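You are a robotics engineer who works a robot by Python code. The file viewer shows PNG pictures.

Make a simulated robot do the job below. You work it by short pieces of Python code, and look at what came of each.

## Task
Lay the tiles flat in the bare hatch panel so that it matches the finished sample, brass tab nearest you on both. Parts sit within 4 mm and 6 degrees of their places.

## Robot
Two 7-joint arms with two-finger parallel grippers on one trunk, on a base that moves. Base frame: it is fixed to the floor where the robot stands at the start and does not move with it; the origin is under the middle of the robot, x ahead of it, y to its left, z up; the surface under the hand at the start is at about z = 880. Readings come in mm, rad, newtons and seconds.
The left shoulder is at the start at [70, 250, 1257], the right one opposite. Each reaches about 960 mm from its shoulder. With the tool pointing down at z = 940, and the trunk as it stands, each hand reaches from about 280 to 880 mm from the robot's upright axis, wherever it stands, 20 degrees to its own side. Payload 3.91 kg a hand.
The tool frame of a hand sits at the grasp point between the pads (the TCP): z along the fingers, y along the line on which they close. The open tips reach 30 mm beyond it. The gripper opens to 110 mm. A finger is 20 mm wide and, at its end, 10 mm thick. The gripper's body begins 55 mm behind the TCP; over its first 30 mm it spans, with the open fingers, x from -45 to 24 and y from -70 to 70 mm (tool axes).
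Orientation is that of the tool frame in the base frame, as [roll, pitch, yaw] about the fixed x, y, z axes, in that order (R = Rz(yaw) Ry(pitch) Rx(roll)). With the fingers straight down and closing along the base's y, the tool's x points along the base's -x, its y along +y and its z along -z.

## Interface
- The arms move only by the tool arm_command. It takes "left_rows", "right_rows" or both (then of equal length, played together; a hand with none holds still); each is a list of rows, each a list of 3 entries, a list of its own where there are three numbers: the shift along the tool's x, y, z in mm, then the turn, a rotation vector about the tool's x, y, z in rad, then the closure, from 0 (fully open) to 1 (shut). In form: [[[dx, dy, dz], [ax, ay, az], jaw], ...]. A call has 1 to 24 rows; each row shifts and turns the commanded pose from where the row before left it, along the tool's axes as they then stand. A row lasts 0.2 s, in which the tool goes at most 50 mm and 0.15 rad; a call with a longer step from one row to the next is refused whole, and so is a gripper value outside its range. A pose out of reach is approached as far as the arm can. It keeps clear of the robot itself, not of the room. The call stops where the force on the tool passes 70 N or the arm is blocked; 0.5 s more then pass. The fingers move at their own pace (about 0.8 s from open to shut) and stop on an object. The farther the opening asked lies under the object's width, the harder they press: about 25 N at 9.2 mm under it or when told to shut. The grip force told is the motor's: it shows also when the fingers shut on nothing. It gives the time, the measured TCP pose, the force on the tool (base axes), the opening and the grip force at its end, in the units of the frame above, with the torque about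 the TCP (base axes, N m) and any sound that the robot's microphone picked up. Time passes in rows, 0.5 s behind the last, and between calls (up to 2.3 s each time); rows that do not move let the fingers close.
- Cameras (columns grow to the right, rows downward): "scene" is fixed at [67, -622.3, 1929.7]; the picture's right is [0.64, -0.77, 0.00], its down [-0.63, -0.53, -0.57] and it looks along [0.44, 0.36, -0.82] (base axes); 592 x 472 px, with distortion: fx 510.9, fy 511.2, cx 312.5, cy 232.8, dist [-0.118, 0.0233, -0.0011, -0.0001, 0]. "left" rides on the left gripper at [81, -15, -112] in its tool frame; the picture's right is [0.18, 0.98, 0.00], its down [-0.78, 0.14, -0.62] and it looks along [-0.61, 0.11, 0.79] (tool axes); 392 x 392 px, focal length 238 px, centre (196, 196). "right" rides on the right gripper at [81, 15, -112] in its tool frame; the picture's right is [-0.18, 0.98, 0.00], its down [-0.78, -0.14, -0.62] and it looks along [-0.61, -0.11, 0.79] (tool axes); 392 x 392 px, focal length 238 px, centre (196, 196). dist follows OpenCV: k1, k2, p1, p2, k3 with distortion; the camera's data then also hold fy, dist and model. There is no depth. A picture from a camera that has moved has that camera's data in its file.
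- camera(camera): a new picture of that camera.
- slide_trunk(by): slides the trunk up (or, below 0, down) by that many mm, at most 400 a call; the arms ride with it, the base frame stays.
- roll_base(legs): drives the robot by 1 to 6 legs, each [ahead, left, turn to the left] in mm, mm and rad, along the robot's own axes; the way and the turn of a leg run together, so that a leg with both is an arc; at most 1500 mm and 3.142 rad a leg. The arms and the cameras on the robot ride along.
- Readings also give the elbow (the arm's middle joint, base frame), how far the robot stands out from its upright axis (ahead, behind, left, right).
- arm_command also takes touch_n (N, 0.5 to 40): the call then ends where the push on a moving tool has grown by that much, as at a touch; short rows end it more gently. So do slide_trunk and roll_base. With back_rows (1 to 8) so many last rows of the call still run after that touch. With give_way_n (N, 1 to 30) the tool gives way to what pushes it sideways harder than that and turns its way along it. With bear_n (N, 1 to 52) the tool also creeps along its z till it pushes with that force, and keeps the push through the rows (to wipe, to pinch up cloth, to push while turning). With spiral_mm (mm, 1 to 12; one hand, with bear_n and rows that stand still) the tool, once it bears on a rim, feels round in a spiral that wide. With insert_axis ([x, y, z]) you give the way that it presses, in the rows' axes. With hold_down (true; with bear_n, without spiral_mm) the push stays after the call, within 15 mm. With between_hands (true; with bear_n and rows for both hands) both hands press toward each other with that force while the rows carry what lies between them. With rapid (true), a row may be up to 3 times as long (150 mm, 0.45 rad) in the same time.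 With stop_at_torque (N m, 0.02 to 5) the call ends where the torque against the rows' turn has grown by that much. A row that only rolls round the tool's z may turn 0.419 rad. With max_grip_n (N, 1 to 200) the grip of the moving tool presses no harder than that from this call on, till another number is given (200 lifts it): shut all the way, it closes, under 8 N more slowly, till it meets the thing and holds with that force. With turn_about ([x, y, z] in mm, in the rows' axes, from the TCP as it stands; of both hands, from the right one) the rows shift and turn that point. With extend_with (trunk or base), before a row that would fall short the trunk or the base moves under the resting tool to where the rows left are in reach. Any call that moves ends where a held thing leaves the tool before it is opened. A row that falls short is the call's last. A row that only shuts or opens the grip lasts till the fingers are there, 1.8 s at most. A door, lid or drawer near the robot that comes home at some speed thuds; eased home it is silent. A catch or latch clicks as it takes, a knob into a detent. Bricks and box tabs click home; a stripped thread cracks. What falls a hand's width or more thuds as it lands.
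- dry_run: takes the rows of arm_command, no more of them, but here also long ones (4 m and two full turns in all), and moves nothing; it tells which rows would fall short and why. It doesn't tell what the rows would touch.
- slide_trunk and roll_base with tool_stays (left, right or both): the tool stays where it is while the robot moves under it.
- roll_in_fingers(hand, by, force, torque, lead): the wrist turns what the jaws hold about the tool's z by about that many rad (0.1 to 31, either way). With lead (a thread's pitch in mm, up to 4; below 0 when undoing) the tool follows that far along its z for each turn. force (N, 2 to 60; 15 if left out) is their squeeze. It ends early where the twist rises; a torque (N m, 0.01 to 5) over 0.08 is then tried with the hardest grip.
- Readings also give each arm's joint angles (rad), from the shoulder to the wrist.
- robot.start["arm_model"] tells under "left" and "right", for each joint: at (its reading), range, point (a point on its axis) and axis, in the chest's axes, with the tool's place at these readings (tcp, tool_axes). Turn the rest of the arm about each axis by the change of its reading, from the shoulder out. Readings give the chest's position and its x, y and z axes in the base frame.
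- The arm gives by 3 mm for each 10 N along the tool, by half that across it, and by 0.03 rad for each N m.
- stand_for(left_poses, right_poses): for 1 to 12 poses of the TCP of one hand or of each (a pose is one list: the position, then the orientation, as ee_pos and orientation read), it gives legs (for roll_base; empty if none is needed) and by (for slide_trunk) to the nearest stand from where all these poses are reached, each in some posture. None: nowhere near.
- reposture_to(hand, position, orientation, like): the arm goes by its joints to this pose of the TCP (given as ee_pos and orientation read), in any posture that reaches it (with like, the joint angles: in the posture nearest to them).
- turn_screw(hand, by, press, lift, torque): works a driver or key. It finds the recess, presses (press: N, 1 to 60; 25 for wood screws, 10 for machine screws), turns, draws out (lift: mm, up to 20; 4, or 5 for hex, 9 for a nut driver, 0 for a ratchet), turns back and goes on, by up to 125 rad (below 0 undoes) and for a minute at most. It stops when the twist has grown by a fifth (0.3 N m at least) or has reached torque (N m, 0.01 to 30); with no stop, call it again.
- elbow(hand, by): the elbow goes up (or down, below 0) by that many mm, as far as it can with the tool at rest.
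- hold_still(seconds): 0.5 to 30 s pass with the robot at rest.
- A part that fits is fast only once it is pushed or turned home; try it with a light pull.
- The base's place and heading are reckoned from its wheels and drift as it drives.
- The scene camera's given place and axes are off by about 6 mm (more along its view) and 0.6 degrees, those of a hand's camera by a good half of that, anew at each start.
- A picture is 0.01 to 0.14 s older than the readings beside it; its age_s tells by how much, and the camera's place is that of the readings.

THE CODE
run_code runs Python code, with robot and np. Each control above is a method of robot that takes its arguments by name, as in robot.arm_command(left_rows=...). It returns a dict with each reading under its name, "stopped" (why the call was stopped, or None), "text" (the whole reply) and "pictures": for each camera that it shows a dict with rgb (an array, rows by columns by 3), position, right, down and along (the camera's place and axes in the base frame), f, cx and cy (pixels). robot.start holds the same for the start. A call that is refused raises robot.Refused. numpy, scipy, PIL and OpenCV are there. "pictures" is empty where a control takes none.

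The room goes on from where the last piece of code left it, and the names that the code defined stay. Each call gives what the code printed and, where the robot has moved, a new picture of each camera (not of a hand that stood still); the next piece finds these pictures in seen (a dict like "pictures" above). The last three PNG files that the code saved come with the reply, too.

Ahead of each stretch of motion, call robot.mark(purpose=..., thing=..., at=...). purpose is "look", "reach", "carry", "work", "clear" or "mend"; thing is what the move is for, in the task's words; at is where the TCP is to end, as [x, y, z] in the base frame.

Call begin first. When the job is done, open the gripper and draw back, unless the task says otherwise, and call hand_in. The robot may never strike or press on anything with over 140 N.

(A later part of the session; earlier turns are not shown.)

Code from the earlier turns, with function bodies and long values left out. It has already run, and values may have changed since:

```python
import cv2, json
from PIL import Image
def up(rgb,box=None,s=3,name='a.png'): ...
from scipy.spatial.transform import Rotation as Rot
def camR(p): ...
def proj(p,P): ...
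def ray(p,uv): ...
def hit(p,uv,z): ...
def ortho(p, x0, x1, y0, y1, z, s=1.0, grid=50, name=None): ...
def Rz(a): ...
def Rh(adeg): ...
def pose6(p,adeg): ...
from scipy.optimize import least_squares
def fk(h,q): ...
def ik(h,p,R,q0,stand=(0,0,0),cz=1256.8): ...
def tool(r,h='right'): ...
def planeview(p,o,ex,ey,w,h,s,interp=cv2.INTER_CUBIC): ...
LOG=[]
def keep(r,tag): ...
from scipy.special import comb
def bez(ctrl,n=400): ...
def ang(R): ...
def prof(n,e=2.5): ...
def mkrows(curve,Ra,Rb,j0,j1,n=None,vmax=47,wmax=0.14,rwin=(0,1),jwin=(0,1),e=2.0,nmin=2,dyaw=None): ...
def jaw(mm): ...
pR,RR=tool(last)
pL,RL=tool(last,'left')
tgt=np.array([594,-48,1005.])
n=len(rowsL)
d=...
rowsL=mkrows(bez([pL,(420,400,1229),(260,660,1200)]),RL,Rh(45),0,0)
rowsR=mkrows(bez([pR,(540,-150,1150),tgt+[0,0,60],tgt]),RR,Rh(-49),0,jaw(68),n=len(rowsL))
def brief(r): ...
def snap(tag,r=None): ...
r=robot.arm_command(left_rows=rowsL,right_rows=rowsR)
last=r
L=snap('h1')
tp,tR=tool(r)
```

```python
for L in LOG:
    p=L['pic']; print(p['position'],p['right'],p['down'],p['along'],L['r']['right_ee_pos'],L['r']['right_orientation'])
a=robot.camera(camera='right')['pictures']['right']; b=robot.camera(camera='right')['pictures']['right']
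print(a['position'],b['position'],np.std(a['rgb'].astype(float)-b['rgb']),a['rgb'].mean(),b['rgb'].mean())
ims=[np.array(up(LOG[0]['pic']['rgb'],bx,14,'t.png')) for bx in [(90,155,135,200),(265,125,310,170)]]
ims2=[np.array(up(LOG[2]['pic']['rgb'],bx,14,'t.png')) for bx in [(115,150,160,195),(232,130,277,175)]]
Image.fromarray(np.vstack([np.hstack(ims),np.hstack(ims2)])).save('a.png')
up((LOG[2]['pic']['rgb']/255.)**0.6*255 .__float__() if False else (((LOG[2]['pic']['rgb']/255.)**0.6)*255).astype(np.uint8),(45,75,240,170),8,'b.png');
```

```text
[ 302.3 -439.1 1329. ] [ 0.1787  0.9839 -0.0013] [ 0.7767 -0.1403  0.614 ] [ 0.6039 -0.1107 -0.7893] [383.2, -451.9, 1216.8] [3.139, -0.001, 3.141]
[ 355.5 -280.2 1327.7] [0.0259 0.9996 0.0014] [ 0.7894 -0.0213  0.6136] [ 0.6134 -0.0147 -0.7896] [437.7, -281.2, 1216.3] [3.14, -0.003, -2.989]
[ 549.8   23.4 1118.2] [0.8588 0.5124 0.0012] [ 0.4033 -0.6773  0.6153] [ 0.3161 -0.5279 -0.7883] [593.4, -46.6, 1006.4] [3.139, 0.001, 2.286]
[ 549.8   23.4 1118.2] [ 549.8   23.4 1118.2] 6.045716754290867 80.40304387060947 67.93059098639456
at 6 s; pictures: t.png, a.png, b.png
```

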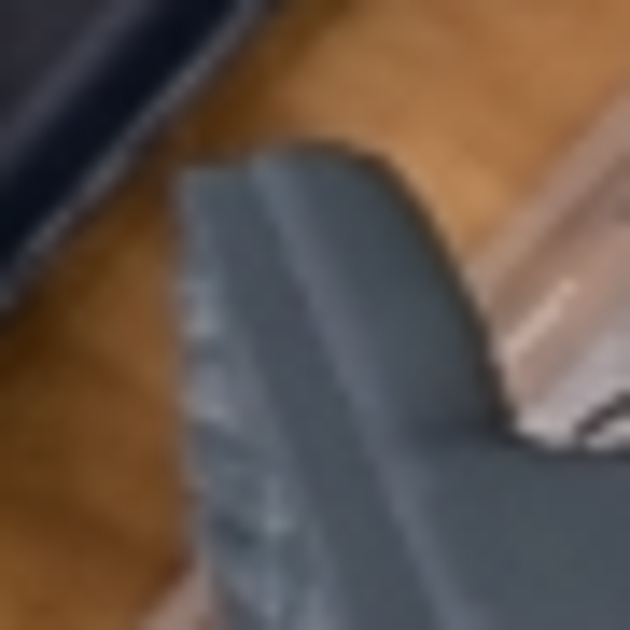

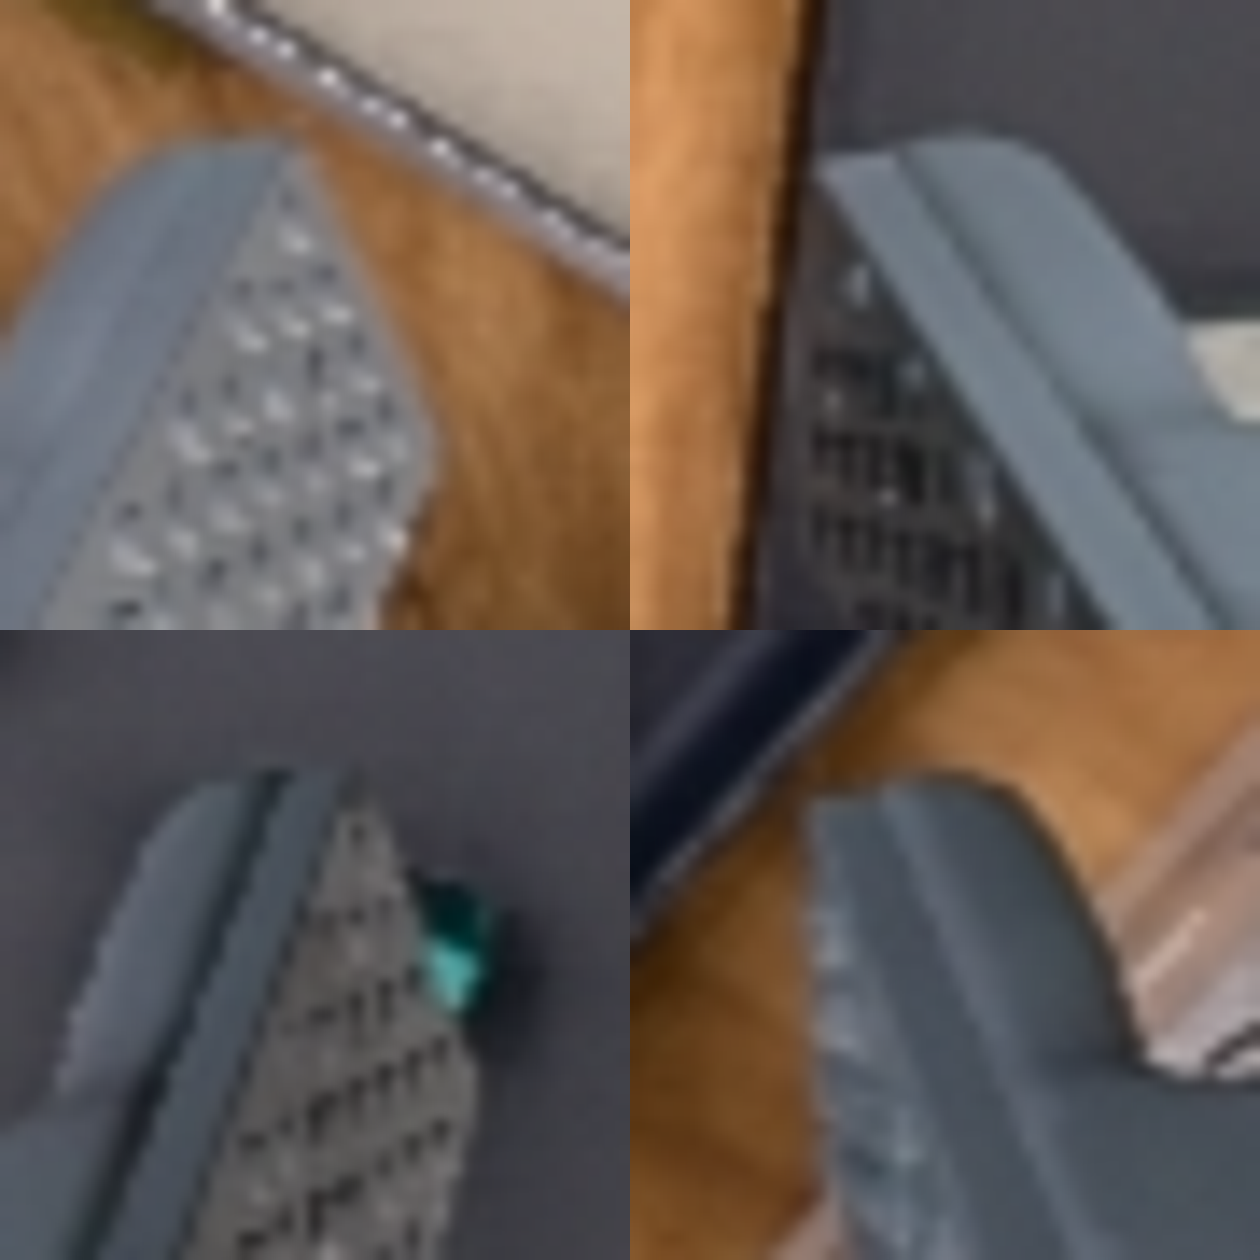

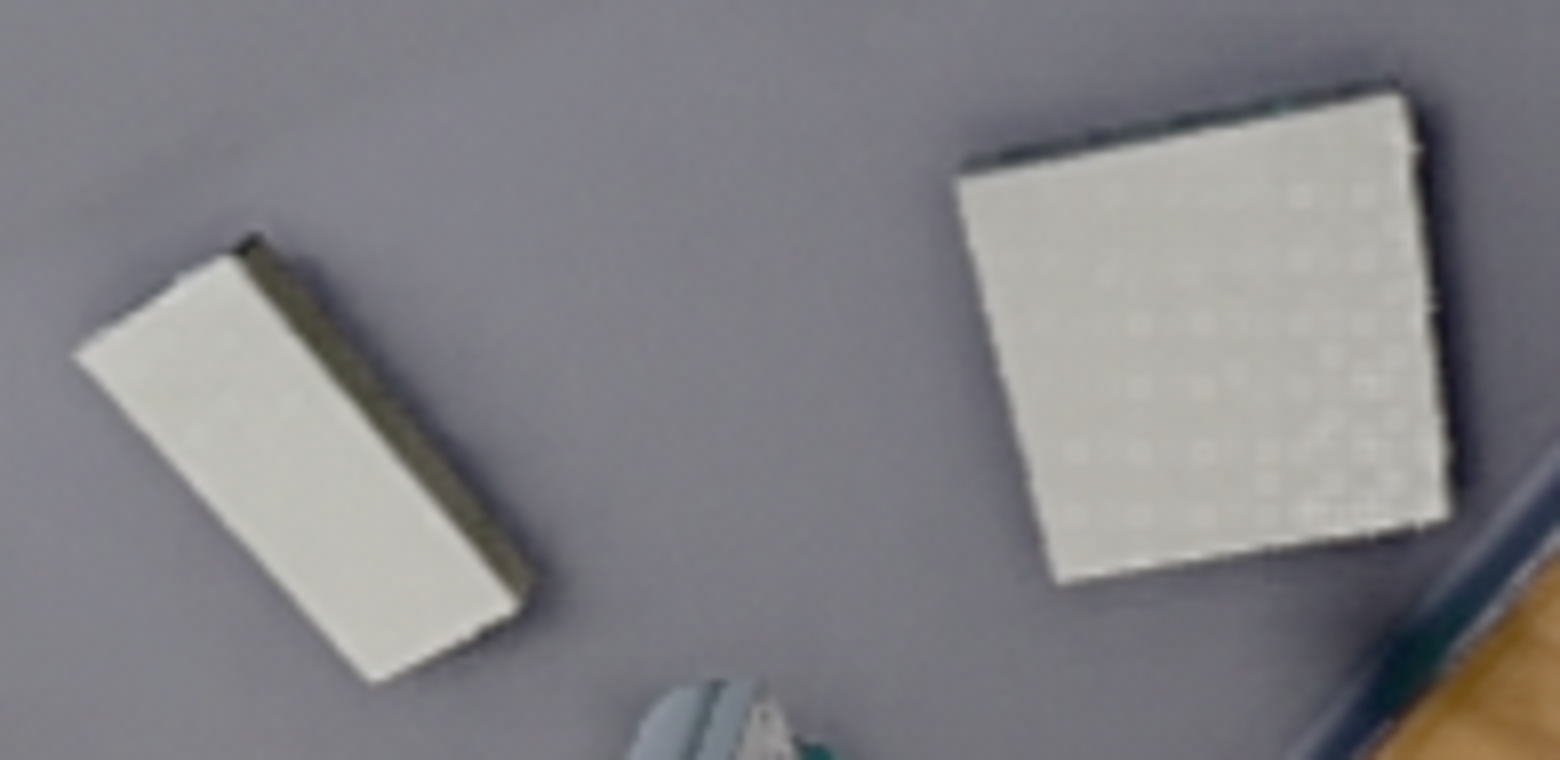

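```python
from scipy.ndimage import map_coordinates, gaussian_filter1d, spline_filter
F=238.3
CG_t=np.array([81.26,13.33,-111.7]); CG_R=Rot.from_matrix([ (camR(L['pic'])@tool(L['r'])[1]) for L in LOG]).mean().as_matrix()  # given mount (rows: right, down, along)
def snap(tag,r=None,n=3):
    r=r or last; ps=[robot.camera(camera='right')['pictures']['right'] for _ in range(n)]
    ims=[p['rgb'].astype(float) for p in ps]; p=dict(ps[0]); p['rgb']=np.mean(ims,0).round().astype(np.uint8); 
    L=dict(tag=tag,pic=p,img=np.mean(ims,0),r={k:v for k,v in r.items() if k!='pictures'}); prep(L); LOG.append(L); return L
def prep(L):
    img=L.get('img',L['pic']['rgb'].astype(float)); L['img']=img
    L['sp']=[spline_filter(img[...,c],3) for c in range(3)]
    tp,tR=tool(L['r']); R2=camR(L['pic']).T@CG_R; p2=L['pic']['position']-R2@CG_t
    L['p']=(tp+p2)/2; L['R']=Rot.from_matrix([tR,R2]).mean().as_matrix(); L['p1']=tp; L['p2']=p2
for L in LOG: prep(L)
def samp(L,uv):
    return np.stack([map_coordinates(L['sp'][c],[uv[...,1]-0.5,uv[...,0]-0.5],order=3,prefilter=False,mode='nearest') for c in range(3)],-1)
def pcam(M,Pt):  # M=(t,R) mount; Pt in tool frame
    q=(np.asarray(Pt,float)-M[0])@M[1].T
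    return 196+F*q[...,:2]/q[...,2:3]
def find_edge(L,a,b,w=2.5,chunk=7,mask=None,trim=1.5,col=None,ming=2.0):
    """subpixel points of the edge near image segment a-b; col: colour step wanted along the normal (left of a->b)"""
    d=b-a; ln=np.linalg.norm(d)
    if ln<2*trim+3: return np.zeros((0,2)),np.zeros(0)
    d=d/ln; nrm=np.array([-d[1],d[0]])
    s=np.arange(trim,ln-trim,0.7); base=a+s[:,None]*d
    ok=(base.min(1)>w+2)&(base.max(1)<390-w)
    if mask is not None:
        ii=np.clip(base.astype(int),0,391); ok&=~mask[ii[:,1],ii[:,0]]
    if ok.sum()<4: return np.zeros((0,2)),np.zeros(0)
    off=np.arange(-w-1.5,w+1.501,0.125)
    pr=samp(L,base[:,None,:]+off[None,:,None]*nrm)
    idx=np.where(ok)[0]; runs=np.split(idx,np.where(np.diff(idx)>1)[0]+1); pts=[];st=[]
    for run in runs:
        if len(run)<4: continue
        for ch in np.array_split(run,max(1,int(round(len(run)*0.7/chunk)))):
            m=pr[ch].mean(0); g=gaussian_filter1d(m,3,axis=0,order=1)*8
            gm=np.linalg.norm(g,axis=1) if col is None else g@(np.array(col)/np.linalg.norm(col))
            pk=[i for i in range(1,len(off)-1) if gm[i]>=gm[i-1] and gm[i]>gm[i+1] and abs(off[i])<=w and gm[i]>ming]
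            if not pk: continue
            i=max(pk,key=lambda i:gm[i]*np.exp(-0.5*(off[i]/w)**2))
            o=off[i]+0.125*0.5*(gm[i-1]-gm[i+1])/(gm[i-1]-2*gm[i]+gm[i+1])
            pts.append(base[ch].mean(0)+o*nrm); st.append(gm[i])
    return np.array(pts).reshape(-1,2),np.array(st)
def ldist(a,b,pts):
    d=(b-a)/np.linalg.norm(b-a); return (pts-a)@np.array([-d[1],d[0]])
def mount(x): return (CG_t+x[:3], CG_R@Rot.from_rotvec(x[3:6]).as_matrix())
def draw(L,segs,pts=None,box=(0,0,392,260),s=4,name='a.png',gam=0.8):
    im=((L['img']/255)**gam*255).astype(np.uint8)
    im=np.array(Image.fromarray(im).crop(box).resize((int((box[2]-box[0])*s),int((box[3]-box[1])*s)),Image.BICUBIC))
    T=lambda p:tuple(int(np.clip(round(v*16),-1e6,1e6)) for v in ((np.array(p)-box[:2])*s-0.5))
    for a,b in segs: cv2.line(im,T(a),T(b),(255,0,255),1,cv2.LINE_AA,4)
    if pts is not None:
        for p in pts: cv2.circle(im,T(p),24,(255,255,0),-1,cv2.LINE_AA,4)
    if name: Image.fromarray(im).save(name)
    return im
def fedges(o,w):
    h=o/2
    return [((w,-h,30),(w,-h,-20)),((-w,-h,30),(-w,-h,-15)),((w,-h,30),(-w,-h,30)),((w,h,30),(w,h,-20)),((w,h,30),(-w,h,30)),((w,h,30),(w,h+3.5,30)),((w,-h,30),(w,-h-3.5,30)),((-w,h,30),(-w,h,-10))]
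corn=[(110.1,(1,-1),(111.2,164.6)),(110.1,(-1,-1),(121.4,187.5)),(110.1,(1,1),(278.0,136.4)),(67.7,(1,-1),(140,160)),(67.7,(-1,-1),(149.4,181.8)),(67.7,(1,1),(244.4,141.8))]
def f(x):
    M=mount(x); return np.r_[np.concatenate([(pcam(M,[s[0]*x[6],s[1]*o/2,30])-uv)/0.4 for o,s,uv in corn]),x[:3]/2.5,x[3:6]/0.005,(x[6]-10)/1]
s=least_squares(f,np.r_[np.zeros(6),10]); print(s.x.round(4),s.fun.round(1)); xm=s.x
M=mount(xm)
ims=[draw(L,[(pcam(M,a),pcam(M,b)) for a,b in fedges(L['r']['right_opening'],xm[6])],box=(50,120,350,255),s=5,name=None) for L in (LOG[0],LOG[2])]
Image.fromarray(np.vstack(ims)).save('a.png')
```

```text
[-1.7636e+00  2.5334e+00  2.5177e+00  3.8000e-03  8.0000e-04 -5.3000e-03
  9.3765e+00] [-1.2  0.2 -0.6 -1.4  0.6 -0.2  2.4 -1.1  0.2  1.7 -1.3  0.8 -0.7  1.
  1.   0.8  0.2 -1.1 -0.6]
at 6 s; pictures: a.png
```

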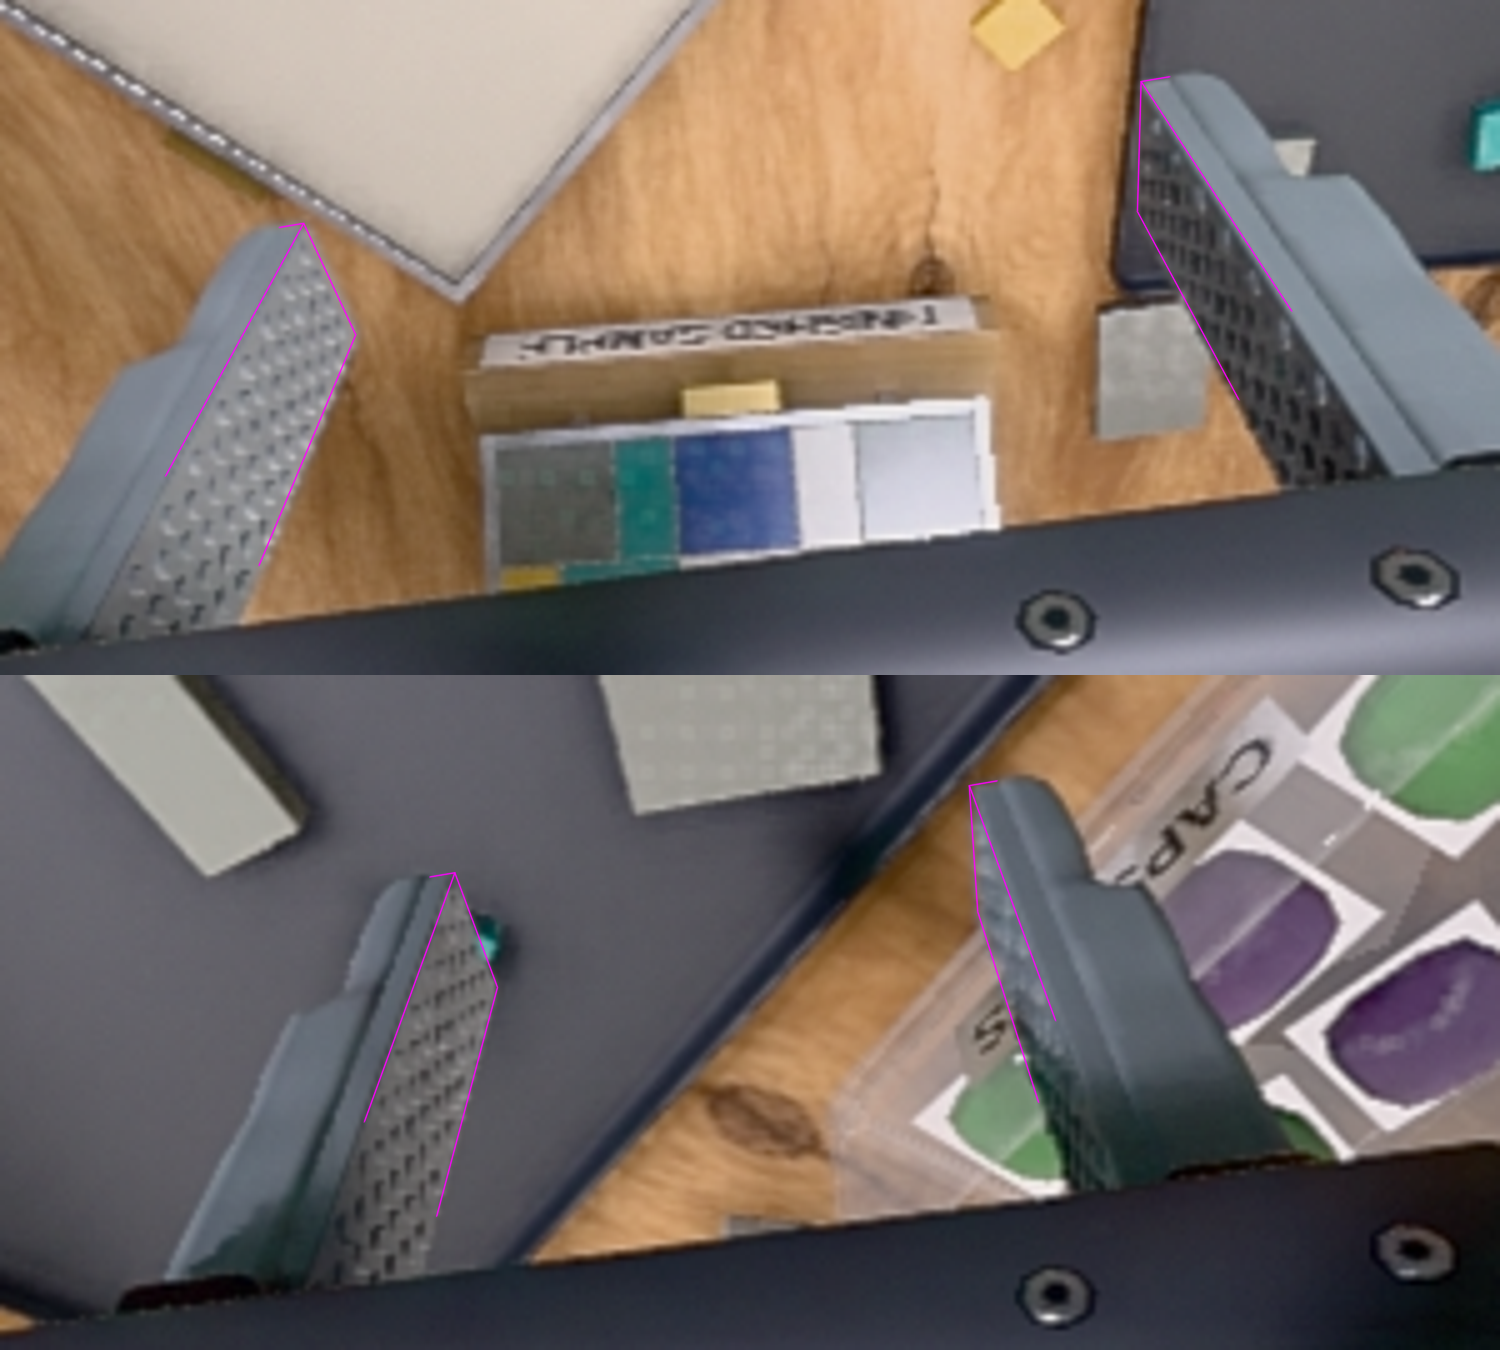

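```python
def rect(x,y,z,a,lx,ly):
    c,s=np.cos(np.radians(a)),np.sin(np.radians(a))
    return np.array([[x+c*i*lx/2-s*j*ly/2,y+s*i*lx/2+c*j*ly/2,z] for i,j in ((-1,-1),(1,-1),(1,1),(-1,1))])
def fmask(o,M,grow=3):
    m=np.zeros((392,392),np.uint8)
    for sg in (-1,1):
        for zs,th,wx in (((30,-8),10.5,10.5),((-3,-55),17,13)):
            P=np.array([[x,sg*(o/2+t),z] for x in (-wx,wx) for t in (0,th) for z in zs])
            cv2.fillConvexPoly(m,cv2.convexHull(pcam(M,P).round().astype(np.int32)),1)
    cv2.fillConvexPoly(m,np.array([[0,262],[25,246],[345,208],[392,205],[392,392],[0,392]],np.int32),1)
    return cv2.dilate(m,np.ones((2*grow+1,2*grow+1),np.uint8))>0
class BA:
    def __init__(s): s.P={}; s.E=[]; s.extra=[]
    def par(s,name,val,sig,mean=None):
        val=np.atleast_1d(np.array(val,float)); s.P[name]=dict(v=val.copy(),m=val.copy() if mean is None else np.atleast_1d(np.array(mean,float)),s=np.broadcast_to(np.array(sig,float),val.shape).copy())
    def vals(s): return {k:p['v'] for k,p in s.P.items()}
    def edge(s,vi,fn,deps,frame='w',sig=0.25,**kw): s.E.append(dict(vi=vi,fn=fn,deps=set(deps)|{'mount'}|({'v%d'%vi} if frame=='w' else set()),frame=frame,sig=sig,kw=kw,pts=None))
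    def view(s,vi,sp=0.45,sr=0.0016): s.par('v%d'%vi,np.zeros(6),[sp]*3+[sr]*3)
    def pose(s,V,vi):
        L=LOG[vi]; d=V['v%d'%vi]; return L['p']+d[:3], L['R']@cv2.Rodrigues(d[3:])[0]
    def seg(s,V,e):
        P=np.array(e['fn'](V),float)
        if e['frame']=='w':
            p,R=s.pose(V,e['vi']); P=(P-p)@R
        x=V['mount']; return pcam((CG_t+x[:3],CG_R@cv2.Rodrigues(x[3:6])[0]),P)
    def detect(s,w=2.5,only=None):
        V=s.vals()
        for e in s.E:
            if only is not None and e['vi'] not in only: continue
            a,b=s.seg(V,e); L=LOG[e['vi']]; kw=dict(e['kw']); kw['w']=min(w,kw.get('w',9))
            if 'mask' not in kw:
                if 'mask' not in L: L['mask']=fmask(L['r']['right_opening'],mount(V['mount']))
                kw['mask']=L['mask']
            e['pts'],e['st']=find_edge(L,a,b,**kw) if np.abs([a,b]).max()<3000 else (np.zeros((0,2)),np.zeros(0))
    def res(s,V,e):
        a,b=s.seg(V,e); n=len(e['pts']); return ldist(a,b,e['pts'])/(e['sig']*max(1,np.sqrt(n/4)))
    def solve(s,it=6,rob=0.35):
        names=list(s.P); idx={}; k=0
        for n in names: idx[n]=np.arange(k,k+len(s.P[n]['v'])); k+=len(s.P[n]['v'])
        for _ in range(it):
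            V=s.vals(); H=np.zeros((k,k)); g=np.zeros(k)
            for n in names:
                p=s.P[n]; H[idx[n],idx[n]]+=1/p['s']**2; g[idx[n]]+=(p['v']-p['m'])/p['s']**2
            items=[(e['deps'],(lambda V,e=e:s.res(V,e)),e['sig']*max(1,np.sqrt(len(e['pts'])/4))) for e in s.E if e['pts'] is not None and len(e['pts'])]+[(d,f,None) for d,f in s.extra]
            for deps,fn,sc_ in items:
                r0=np.atleast_1d(fn(V)); wt=1/(1+(r0*sc_/rob)**2) if sc_ else np.ones(len(r0)); cols=[];J=[]
                for n in deps:
                    for i in range(len(V[n])):
                        if s.P[n]['s'][i]<1e-5: continue
                        V2=dict(V); v=V[n].copy(); v[i]+=1e-5; V2[n]=v; J.append((np.atleast_1d(fn(V2))-r0)/1e-5); cols.append(idx[n][i])
                if not J: continue
                J=np.array(J); H[np.ix_(cols,cols)]+=(J*wt)@J.T; g[cols]+=(J*wt)@r0
            dx=-np.linalg.solve(H,g)
            for n in names: s.P[n]['v']=s.P[n]['v']+dx[idx[n]]
        s.C=np.linalg.inv(H); s.idx=idx
    def sd(s,n): return np.sqrt(np.diag(s.C)[s.idx[n]])
    def show(s,names=None):
        for n in names or s.P: print(n,s.P[n]['v'].round(4 if n=='mount' or n[0]=='v' else 2),'+-',s.sd(n).round(4 if n=='mount' or n[0]=='v' else 2))
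    def draw(s,vi,**kw):
        V=s.vals(); es=[e for e in s.E if e['vi']==vi]
        return draw(LOG[vi],[s.seg(V,e) for e in es],np.vstack([e['pts'] for e in es if e['pts'] is not None]),**kw)
    def rms(s,vi=None):
        V=s.vals(); r=np.concatenate([ldist(*s.seg(V,e),e['pts']) for e in s.E if (vi is None or e['vi']==vi) and e['pts'] is not None and len(e['pts'])]); return len(r),round(float(np.median(np.abs(r))*1.48),3)
def add_fingers(B,vi,which=range(8)):
    o=LOG[vi]['r']['right_opening']
    for i in which: B.edge(vi,lambda V,i=i,o=o:fedges(o+V['fing'][1],V['fing'][0])[i],['fing'],frame='t',sig=0.35,mask=None,w=1.5,trim=1.0)
def trect(V,name,n):
    t=V[name]; pit,gap=V['dims'][:2]; return rect(t[0],t[1],t[2],t[3],n[0]*pit-gap,n[1]*pit-gap)
def add_tile(B,vi,name,n,sig=0.25,edges=range(4)):
    for i in edges: B.edge(vi,lambda V,i=i:trect(V,name,n)[[i,(i+1)%4]],[name,'dims'],sig=sig)
B=BA(); B.par('mount',xm[:6],[2.5]*3+[0.005]*3,mean=np.zeros(6)); B.par('fing',[9.4,0],[1,0.7]); B.par('dims',[26,0.7,8],[1,1,2])
for vi in range(3): B.view(vi); add_fingers(B,vi)
B.par('drift',[0,0,0],[3,3,0.3])
TL={'G22a':((594,-48,890,-49),(2,2)),'G12':((505.5,-120,890,-31),(2,1)),'T22a':((513,-3,890,-4),(2,2)),'G22b':((583,-274,890,-2),(2,2)),'T12a':((570.5,-155,890,94),(2,1)),'R11a':((406,-132,890,-5),(1,1)),'R11b':((379,-58,890,-25),(1,1))}
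for k,(v,n) in TL.items(): B.par(k,v,[5,5,5,5]); add_tile(B,1,k,n,sig=0.35)
for k in ('G22a','G12','T22a'): add_tile(B,2,k,TL[k][1])
for w in (3,2,1.5): B.detect(w); B.solve()
B.show(); print(B.rms())
B.draw(2,name='a.png'); B.draw(1,name='b.png');
```

```text
mount [ 3.3730e-01  2.3285e+00  2.2720e-01  4.5000e-03  3.8000e-03 -2.2000e-03] +- [0.3913 0.2833 0.5107 0.0014 0.0024 0.0016]
fing [9.76 1.31] +- [0.07 0.31]
dims [26.16  0.76  8.  ] +- [0.22 0.33 2.  ]
v0 [0. 0. 0. 0. 0. 0.] +- [0.45   0.45   0.45   0.0016 0.0016 0.0016]
v1 [ 2.040e-02 -1.597e-01  4.180e-02  2.000e-04 -1.000e-04 -0.000e+00] +- [0.4263 0.4346 0.4379 0.0015 0.0015 0.0014]
v2 [-4.710e-02  4.350e-02 -1.918e-01  1.000e-04 -4.000e-04  2.000e-04] +- [0.4187 0.4322 0.4363 0.0016 0.0016 0.0015]
drift [0. 0. 0.] +- [3.  3.  0.3]
G22a [596.47 -46.22 891.02 -49.16] +- [0.54 0.55 1.12 0.28]
G12 [ 506.42 -117.85  891.77  -31.78] +- [0.56 0.55 0.89 0.39]
T22a [512.56  -2.48 896.23  -5.19] +- [0.57 0.54 1.06 0.3 ]
G22b [ 581.74 -271.2   892.43   -3.97] +- [1.65 0.65 3.18 1.04]
T12a [ 570.42 -152.52  892.39   94.7 ] +- [1.9  1.27 3.74 1.45]
R11a [ 406.91 -129.01  891.18   -7.47] +- [0.81 1.45 3.91 1.81]
R11b [379.78 -56.38 893.51 -26.28] +- [0.71 1.9  3.62 1.47]
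(244, 0.184)
at 6 s; pictures: a.png, b.png
```

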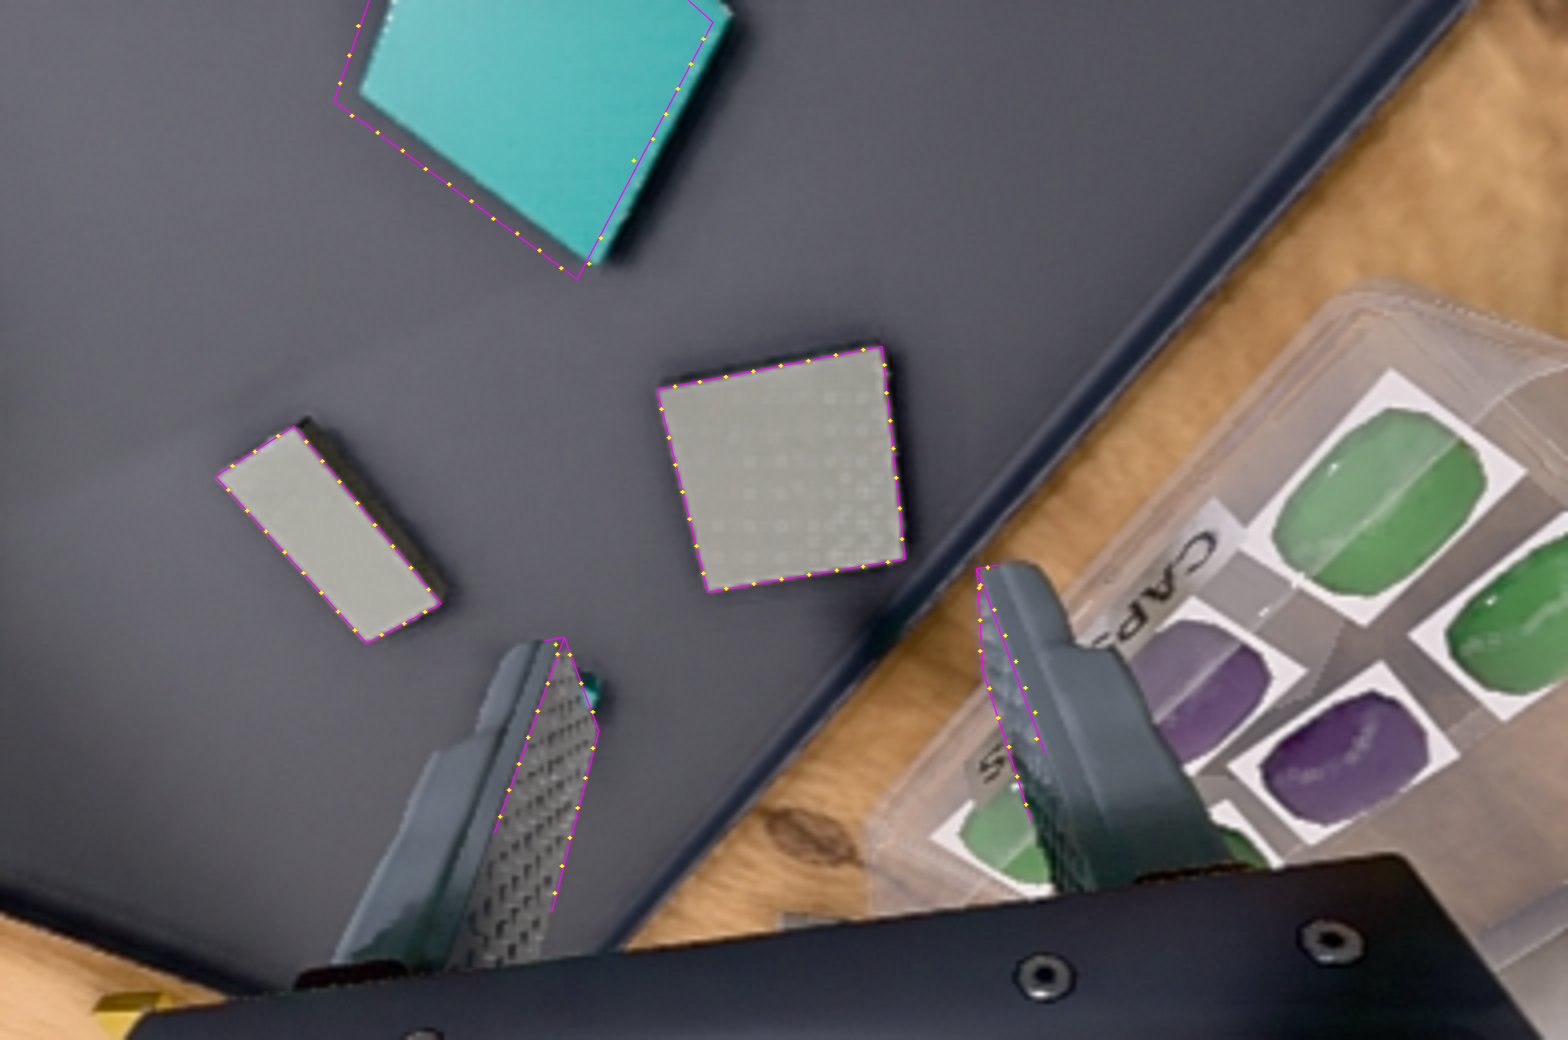

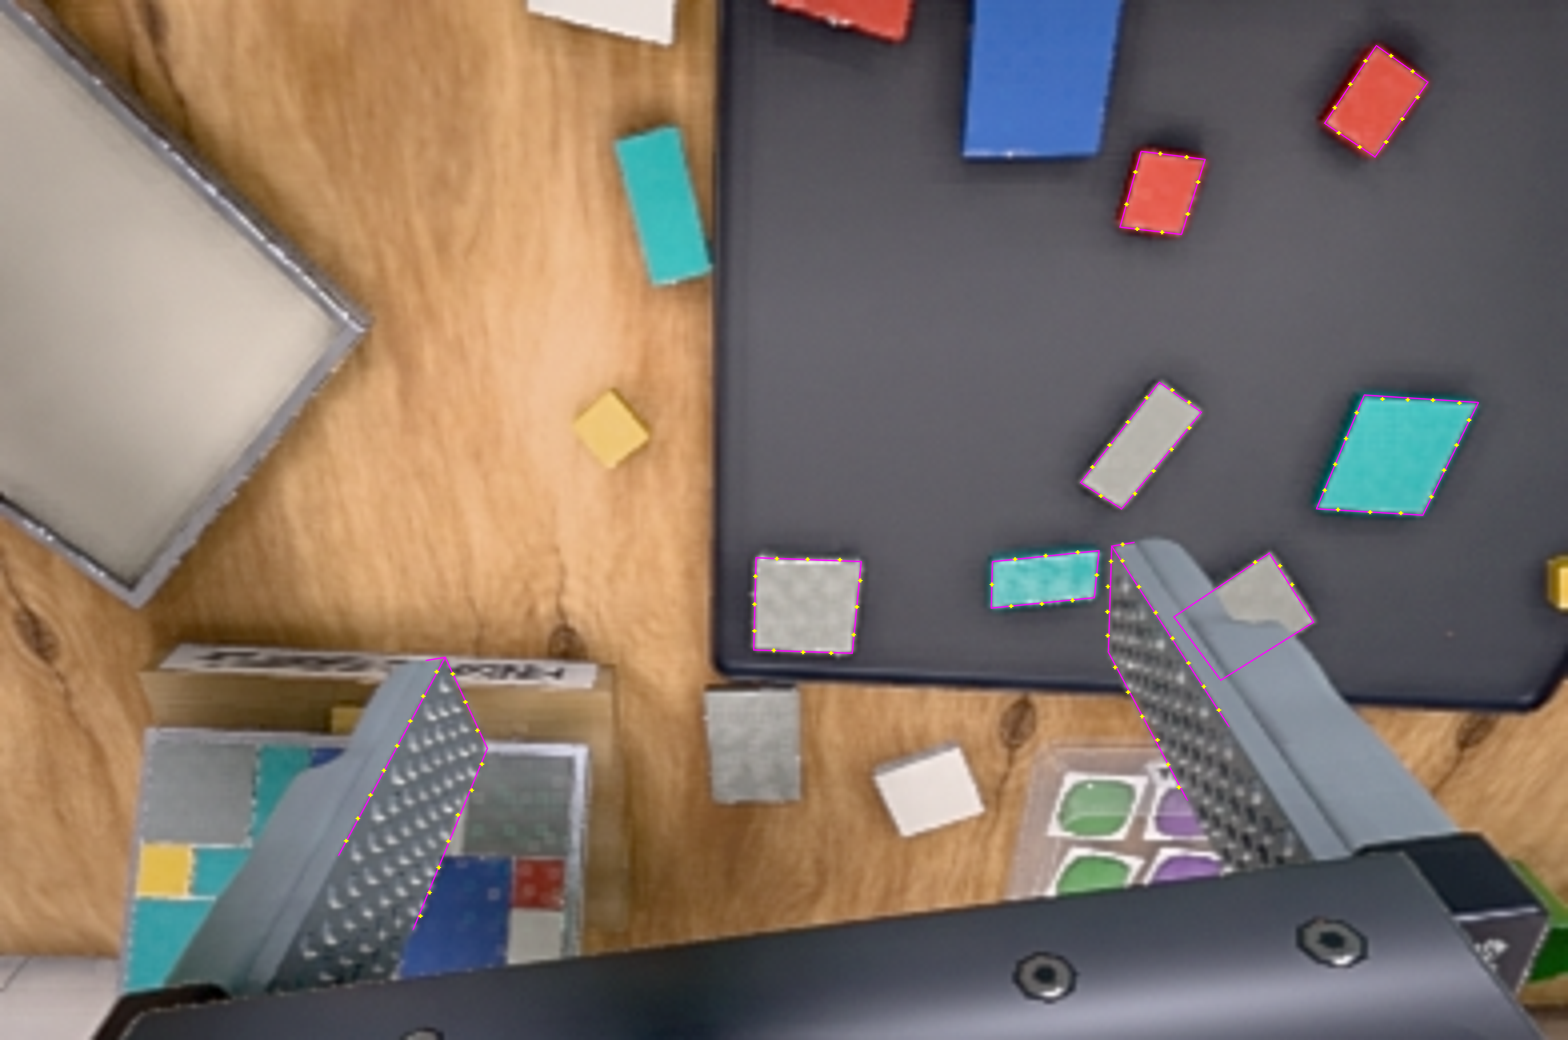

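```python
B.P['T22a']['v']=np.array([513,-1,891.,-4])
for w in (6,3,1.5): B.detect(w); B.solve()
def bot(V,name,n,i): return trect(V,name,n)[[i,(i+1)%4]]-[0,0,V['dims'][2]]
B.edge(2,lambda V:bot(V,'G12',(2,1),2),['G12','dims'],w=2,trim=3)
B.edge(2,lambda V:bot(V,'G22a',(2,2),3),['G22a','dims'],w=1.5,trim=3)
for w in (2,1.5): B.detect(w); B.solve()
B.show(); print(B.rms())
B.draw(2,name='a.png',box=(40,0,260,180),s=7,gam=0.6);
```

```text
mount [ 1.5990e-01  2.5334e+00  9.9000e-02  3.5000e-03  2.4000e-03 -3.0000e-03] +- [0.3864 0.2798 0.5079 0.0014 0.0023 0.0016]
fing [9.75 1.33] +- [0.07 0.31]
dims [26.23  0.79  8.19] +- [0.22 0.32 0.31]
v0 [0. 0. 0. 0. 0. 0.] +- [0.45   0.45   0.45   0.0016 0.0016 0.0016]
v1 [ 0.0269 -0.1489 -0.0258  0.0006 -0.      0.0002] +- [0.4261 0.4346 0.4379 0.0014 0.0015 0.0014]
v2 [-0.0576  0.0292 -0.0538  0.0003 -0.0002 -0.    ] +- [0.4186 0.4322 0.4357 0.0016 0.0015 0.0015]
drift [0. 0. 0.] +- [3.  3.  0.3]
G22a [596.31 -46.27 890.74 -49.2 ] +- [0.54 0.54 1.08 0.26]
G12 [ 506.01 -118.23  891.32  -31.81] +- [0.55 0.55 0.88 0.35]
T22a [ 5.1446e+02  1.7000e-01  8.9051e+02 -4.9500e+00] +- [0.56 0.54 1.05 0.27]
G22b [ 581.6  -271.8   891.67   -4.01] +- [1.63 0.64 3.16 1.04]
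T12a [ 570.15 -153.07  891.87   94.47] +- [1.86 1.25 3.72 1.3 ]
R11a [ 406.66 -129.37  890.73   -7.53] +- [0.8  1.44 3.9  1.81]
R11b [379.6  -56.66 892.97 -26.35] +- [0.7  1.89 3.61 1.46]
(261, 0.138)
Traceback (most recent call last):
  File "code15", line 9, in <module>
    B.draw(2,name='a.png',box=(40,0,260,180),s=7,gam=0.6);
    ~~~~~~^^^^^^^^^^^^^^^^^^^^^^^^^^^^^^^^^^^^^^^^^^^^^^^
TypeError: BA.draw() got multiple values for argument 's'
at 6 s; pictures: none, as the robot has not moved
```

```python
def bdraw(B,vi,**kw):
    V=B.vals(); es=[e for e in B.E if e['vi']==vi]
    return draw(LOG[vi],[B.seg(V,e) for e in es],np.vstack([e['pts'] for e in es if e['pts'] is not None]),**kw)
def line(a,b): return np.array([a,b],float)
def run(rows,**kw):
    global last
    last=robot.arm_command(right_rows=rows,**kw); brief(last); return last
p,R=B.pose(B.vals(),2); print(p,ang(R))
tgt=np.array([596.3,-46.3,933]); JAW=jaw(68)
robot.mark(purpose='reach',thing='grey square tile',at=[596.3,-46.3,917])
run(mkrows(line(p,tgt),R,Rh(-49.2),JAW,JAW,n=4))
L=snap('h2'); vi=len(LOG)-1; print(L['p1'],L['p2'],ang(L['R']))
B.view(vi); add_fingers(B,vi)
for k in ('G22a','G12','T22a'): add_tile(B,vi,k,TL[k][1])
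B.edge(vi,lambda V:bot(V,'G12',(2,1),2),['G12','dims'],w=2,trim=3)
B.edge(vi,lambda V:bot(V,'G22a',(2,2),3),['G22a','dims'],w=1.5,trim=3)
for w in (4,2,1.5): B.detect(w,only=[vi]); B.solve()
B.show(); print(B.rms(vi)); p,R=B.pose(B.vals(),vi); print(p,ang(R))
bdraw(B,vi,name='a.png',gam=0.6);
```

```text
[ 593.32148989  -46.50832963 1006.39391492] -48.991769910011755
t 7.9 stop None p [595.9 -45.  931.2] a -49.02 tilt [-0.15 -0.06] open 67.7 grip 0.1 F [0.4, -0.8, -0.7] q [1.086, 0.808, -1.258, 1.773, -1.904, 1.585, -1.225] chest z 1253.4
  ! right joints allow a turn about the tool's z of: [4.363, -1.745]
[595.9 -45.  931.2] [599.66019745 -45.30173151 933.01455631] -49.007132340889825
mount [ 3.8900e-02  2.6737e+00 -1.2140e-01  3.4000e-03  1.0000e-03 -3.9000e-03] +- [0.3338 0.2533 0.4493 0.0013 0.0019 0.0015]
fing [9.73 1.43] +- [0.07 0.26]
dims [26.35  0.89  8.28] +- [0.17 0.25 0.17]
v0 [0. 0. 0. 0. 0. 0.] +- [0.45   0.45   0.45   0.0016 0.0016 0.0016]
v1 [ 1.055e-01 -1.847e-01 -4.050e-02  1.000e-03 -3.000e-04  1.000e-04] +- [0.4226 0.4309 0.4366 0.0014 0.0014 0.0014]
v2 [ 0.3567  0.3442  0.0088 -0.0004 -0.0009 -0.0004] +- [0.3233 0.329  0.3527 0.0014 0.0015 0.0012]
drift [0. 0. 0.] +- [3.  3.  0.3]
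G22a [596.82 -45.82 890.77 -49.03] +- [0.39 0.41 0.78 0.21]
G12 [ 506.2  -118.24  890.57  -31.79] +- [0.4  0.47 0.67 0.25]
T22a [ 5.1471e+02  4.9000e-01  8.8935e+02 -5.0300e+00] +- [0.4  0.41 0.78 0.19]
G22b [ 581.67 -272.1   890.91   -4.04] +- [1.6  0.57 3.07 1.03]
T12a [ 570.11 -153.28  891.42   94.44] +- [1.83 1.21 3.7  1.3 ]
R11a [ 406.5  -129.47  890.55   -7.58] +- [0.69 1.4  3.86 1.81]
R11b [379.49 -56.7  892.77 -26.4 ] +- [0.56 1.84 3.54 1.46]
v3 [-4.986e-01 -2.799e-01 -1.980e-02  2.000e-04  9.000e-04  7.000e-04] +- [0.3257 0.3356 0.3478 0.0014 0.0015 0.0012]
(119, 0.199)
[597.2814568  -45.43078908 932.08746842] -49.04600874124329
at 8 s; pictures: scene, right, a.png
```

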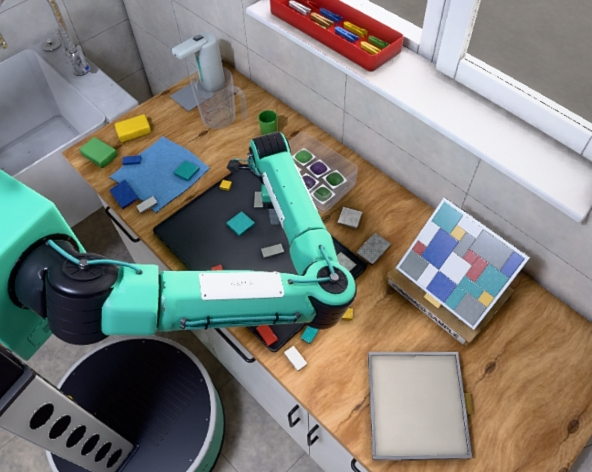

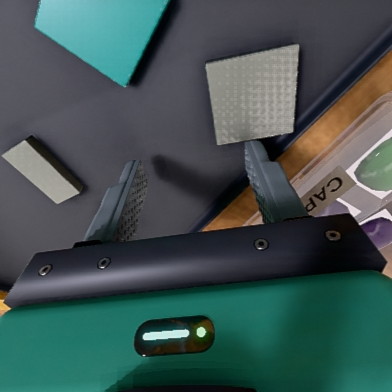

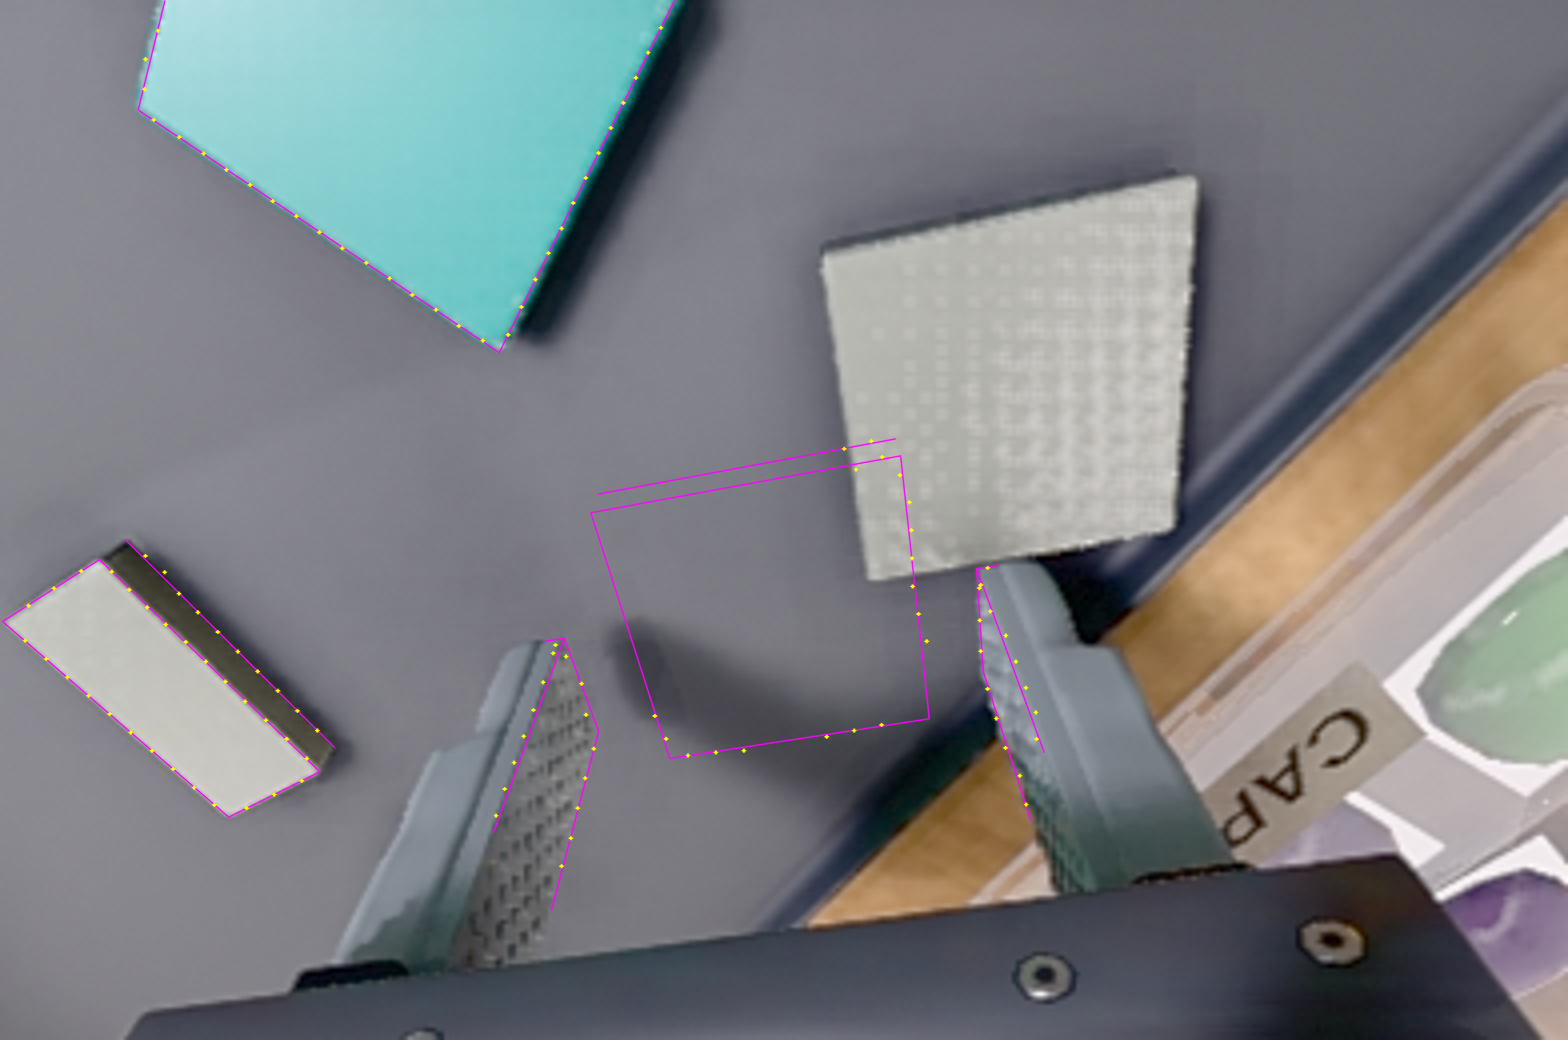

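```python
def backp(B,vi,uv,z):
    V=B.vals(); p,R=B.pose(V,vi); M=mount(V['mount']); o=p+R@M[0]
    uv=np.asarray(uv,float); d=np.c_[(uv.reshape(-1,2)-196)/F,np.ones(uv.size//2)]@M[1]@R.T
    return o+d*((z-o[2])/d[:,2])[:,None]
c=backp(B,3,np.array([[822,255],[1197,176],[1175,527],[868,580]])/4,890.5); print(c.round(1),c.mean(0),np.linalg.norm(c-np.roll(c,1,0),axis=1))
B.E=[e for e in B.E if not (e['vi']==3 and 'G22a' in e['deps'])]
d=c[3]-c[0]+c[2]-c[1]
B.par('G22a2',[*c.mean(0),np.degrees(np.arctan2(d[1],d[0]))],[5,5,5,5]); add_tile(B,3,'G22a2',(2,2))
for k in range(4): B.P['v%d'%k]['s'][:3]=0.9
for w in (3,1.5): B.detect(w,only=[3]); B.solve()
B.show(); print(B.rms(3))
bdraw(B,3,name='a.png',gam=0.6)
sc2=robot.camera(camera='scene')['pictures']['scene']
ortho(sc2,250,950,-850,500,888,1.2,name='o_scene.png');
```

```text
[[573.4   8.5 890.5]
 [612.5  42.6 890.5]
 [646.4   4.3 890.5]
 [607.  -30.1 890.5]] [609.81491237   6.32892566 890.5       ] [51.22108702 51.85770615 51.18616063 52.284989  ]
mount [ 6.3600e-02  2.6713e+00 -1.1720e-01  3.2000e-03  1.1000e-03 -3.6000e-03] +- [0.3452 0.29   0.4611 0.0014 0.0021 0.0016]
fing [9.74 1.44] +- [0.07 0.26]
dims [26.38  0.9   8.28] +- [0.18 0.25 0.18]
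v0 [0. 0. 0. 0. 0. 0.] +- [0.9    0.9    0.9    0.0016 0.0016 0.0016]
v1 [ 1.423e-01 -4.857e-01 -1.228e-01  7.000e-04 -0.000e+00 -1.000e-04] +- [0.7516 0.7922 0.8189 0.0015 0.0015 0.0014]
v2 [ 3.109e-01  2.869e-01 -1.492e-01  4.000e-04 -9.000e-04 -2.000e-04] +- [0.5746 0.6013 0.6417 0.0015 0.0015 0.0012]
drift [0. 0. 0.] +- [3.  3.  0.3]
G22a [596.78 -46.19 889.91 -49.22] +- [0.64 0.62 1.07 0.25]
G12 [ 506.09 -118.45  890.5   -31.76] +- [0.6  0.64 0.9  0.25]
T22a [ 5.1454e+02  3.6000e-01  8.8910e+02 -5.0000e+00] +- [0.62 0.61 0.97 0.19]
G22b [ 581.77 -272.3   890.62   -4.01] +- [1.66 0.8  3.12 1.03]
T12a [ 570.1  -153.46  891.22   94.47] +- [1.87 1.3  3.71 1.3 ]
R11a [ 406.43 -129.72  890.33   -7.56] +- [0.83 1.47 3.87 1.81]
R11b [379.37 -56.92 892.51 -26.37] +- [0.75 1.88 3.57 1.46]
v3 [-5.831e-01 -2.300e-01  1.289e-01 -1.000e-04  7.000e-04  4.000e-04] +- [0.5767 0.6095 0.632  0.0015 0.0015 0.0012]
G22a2 [609.73   6.23 890.73 -48.88] +- [0.69 0.64 0.99 0.19]
(144, 0.15)
at 8 s; pictures: a.png, o_scene.png
```

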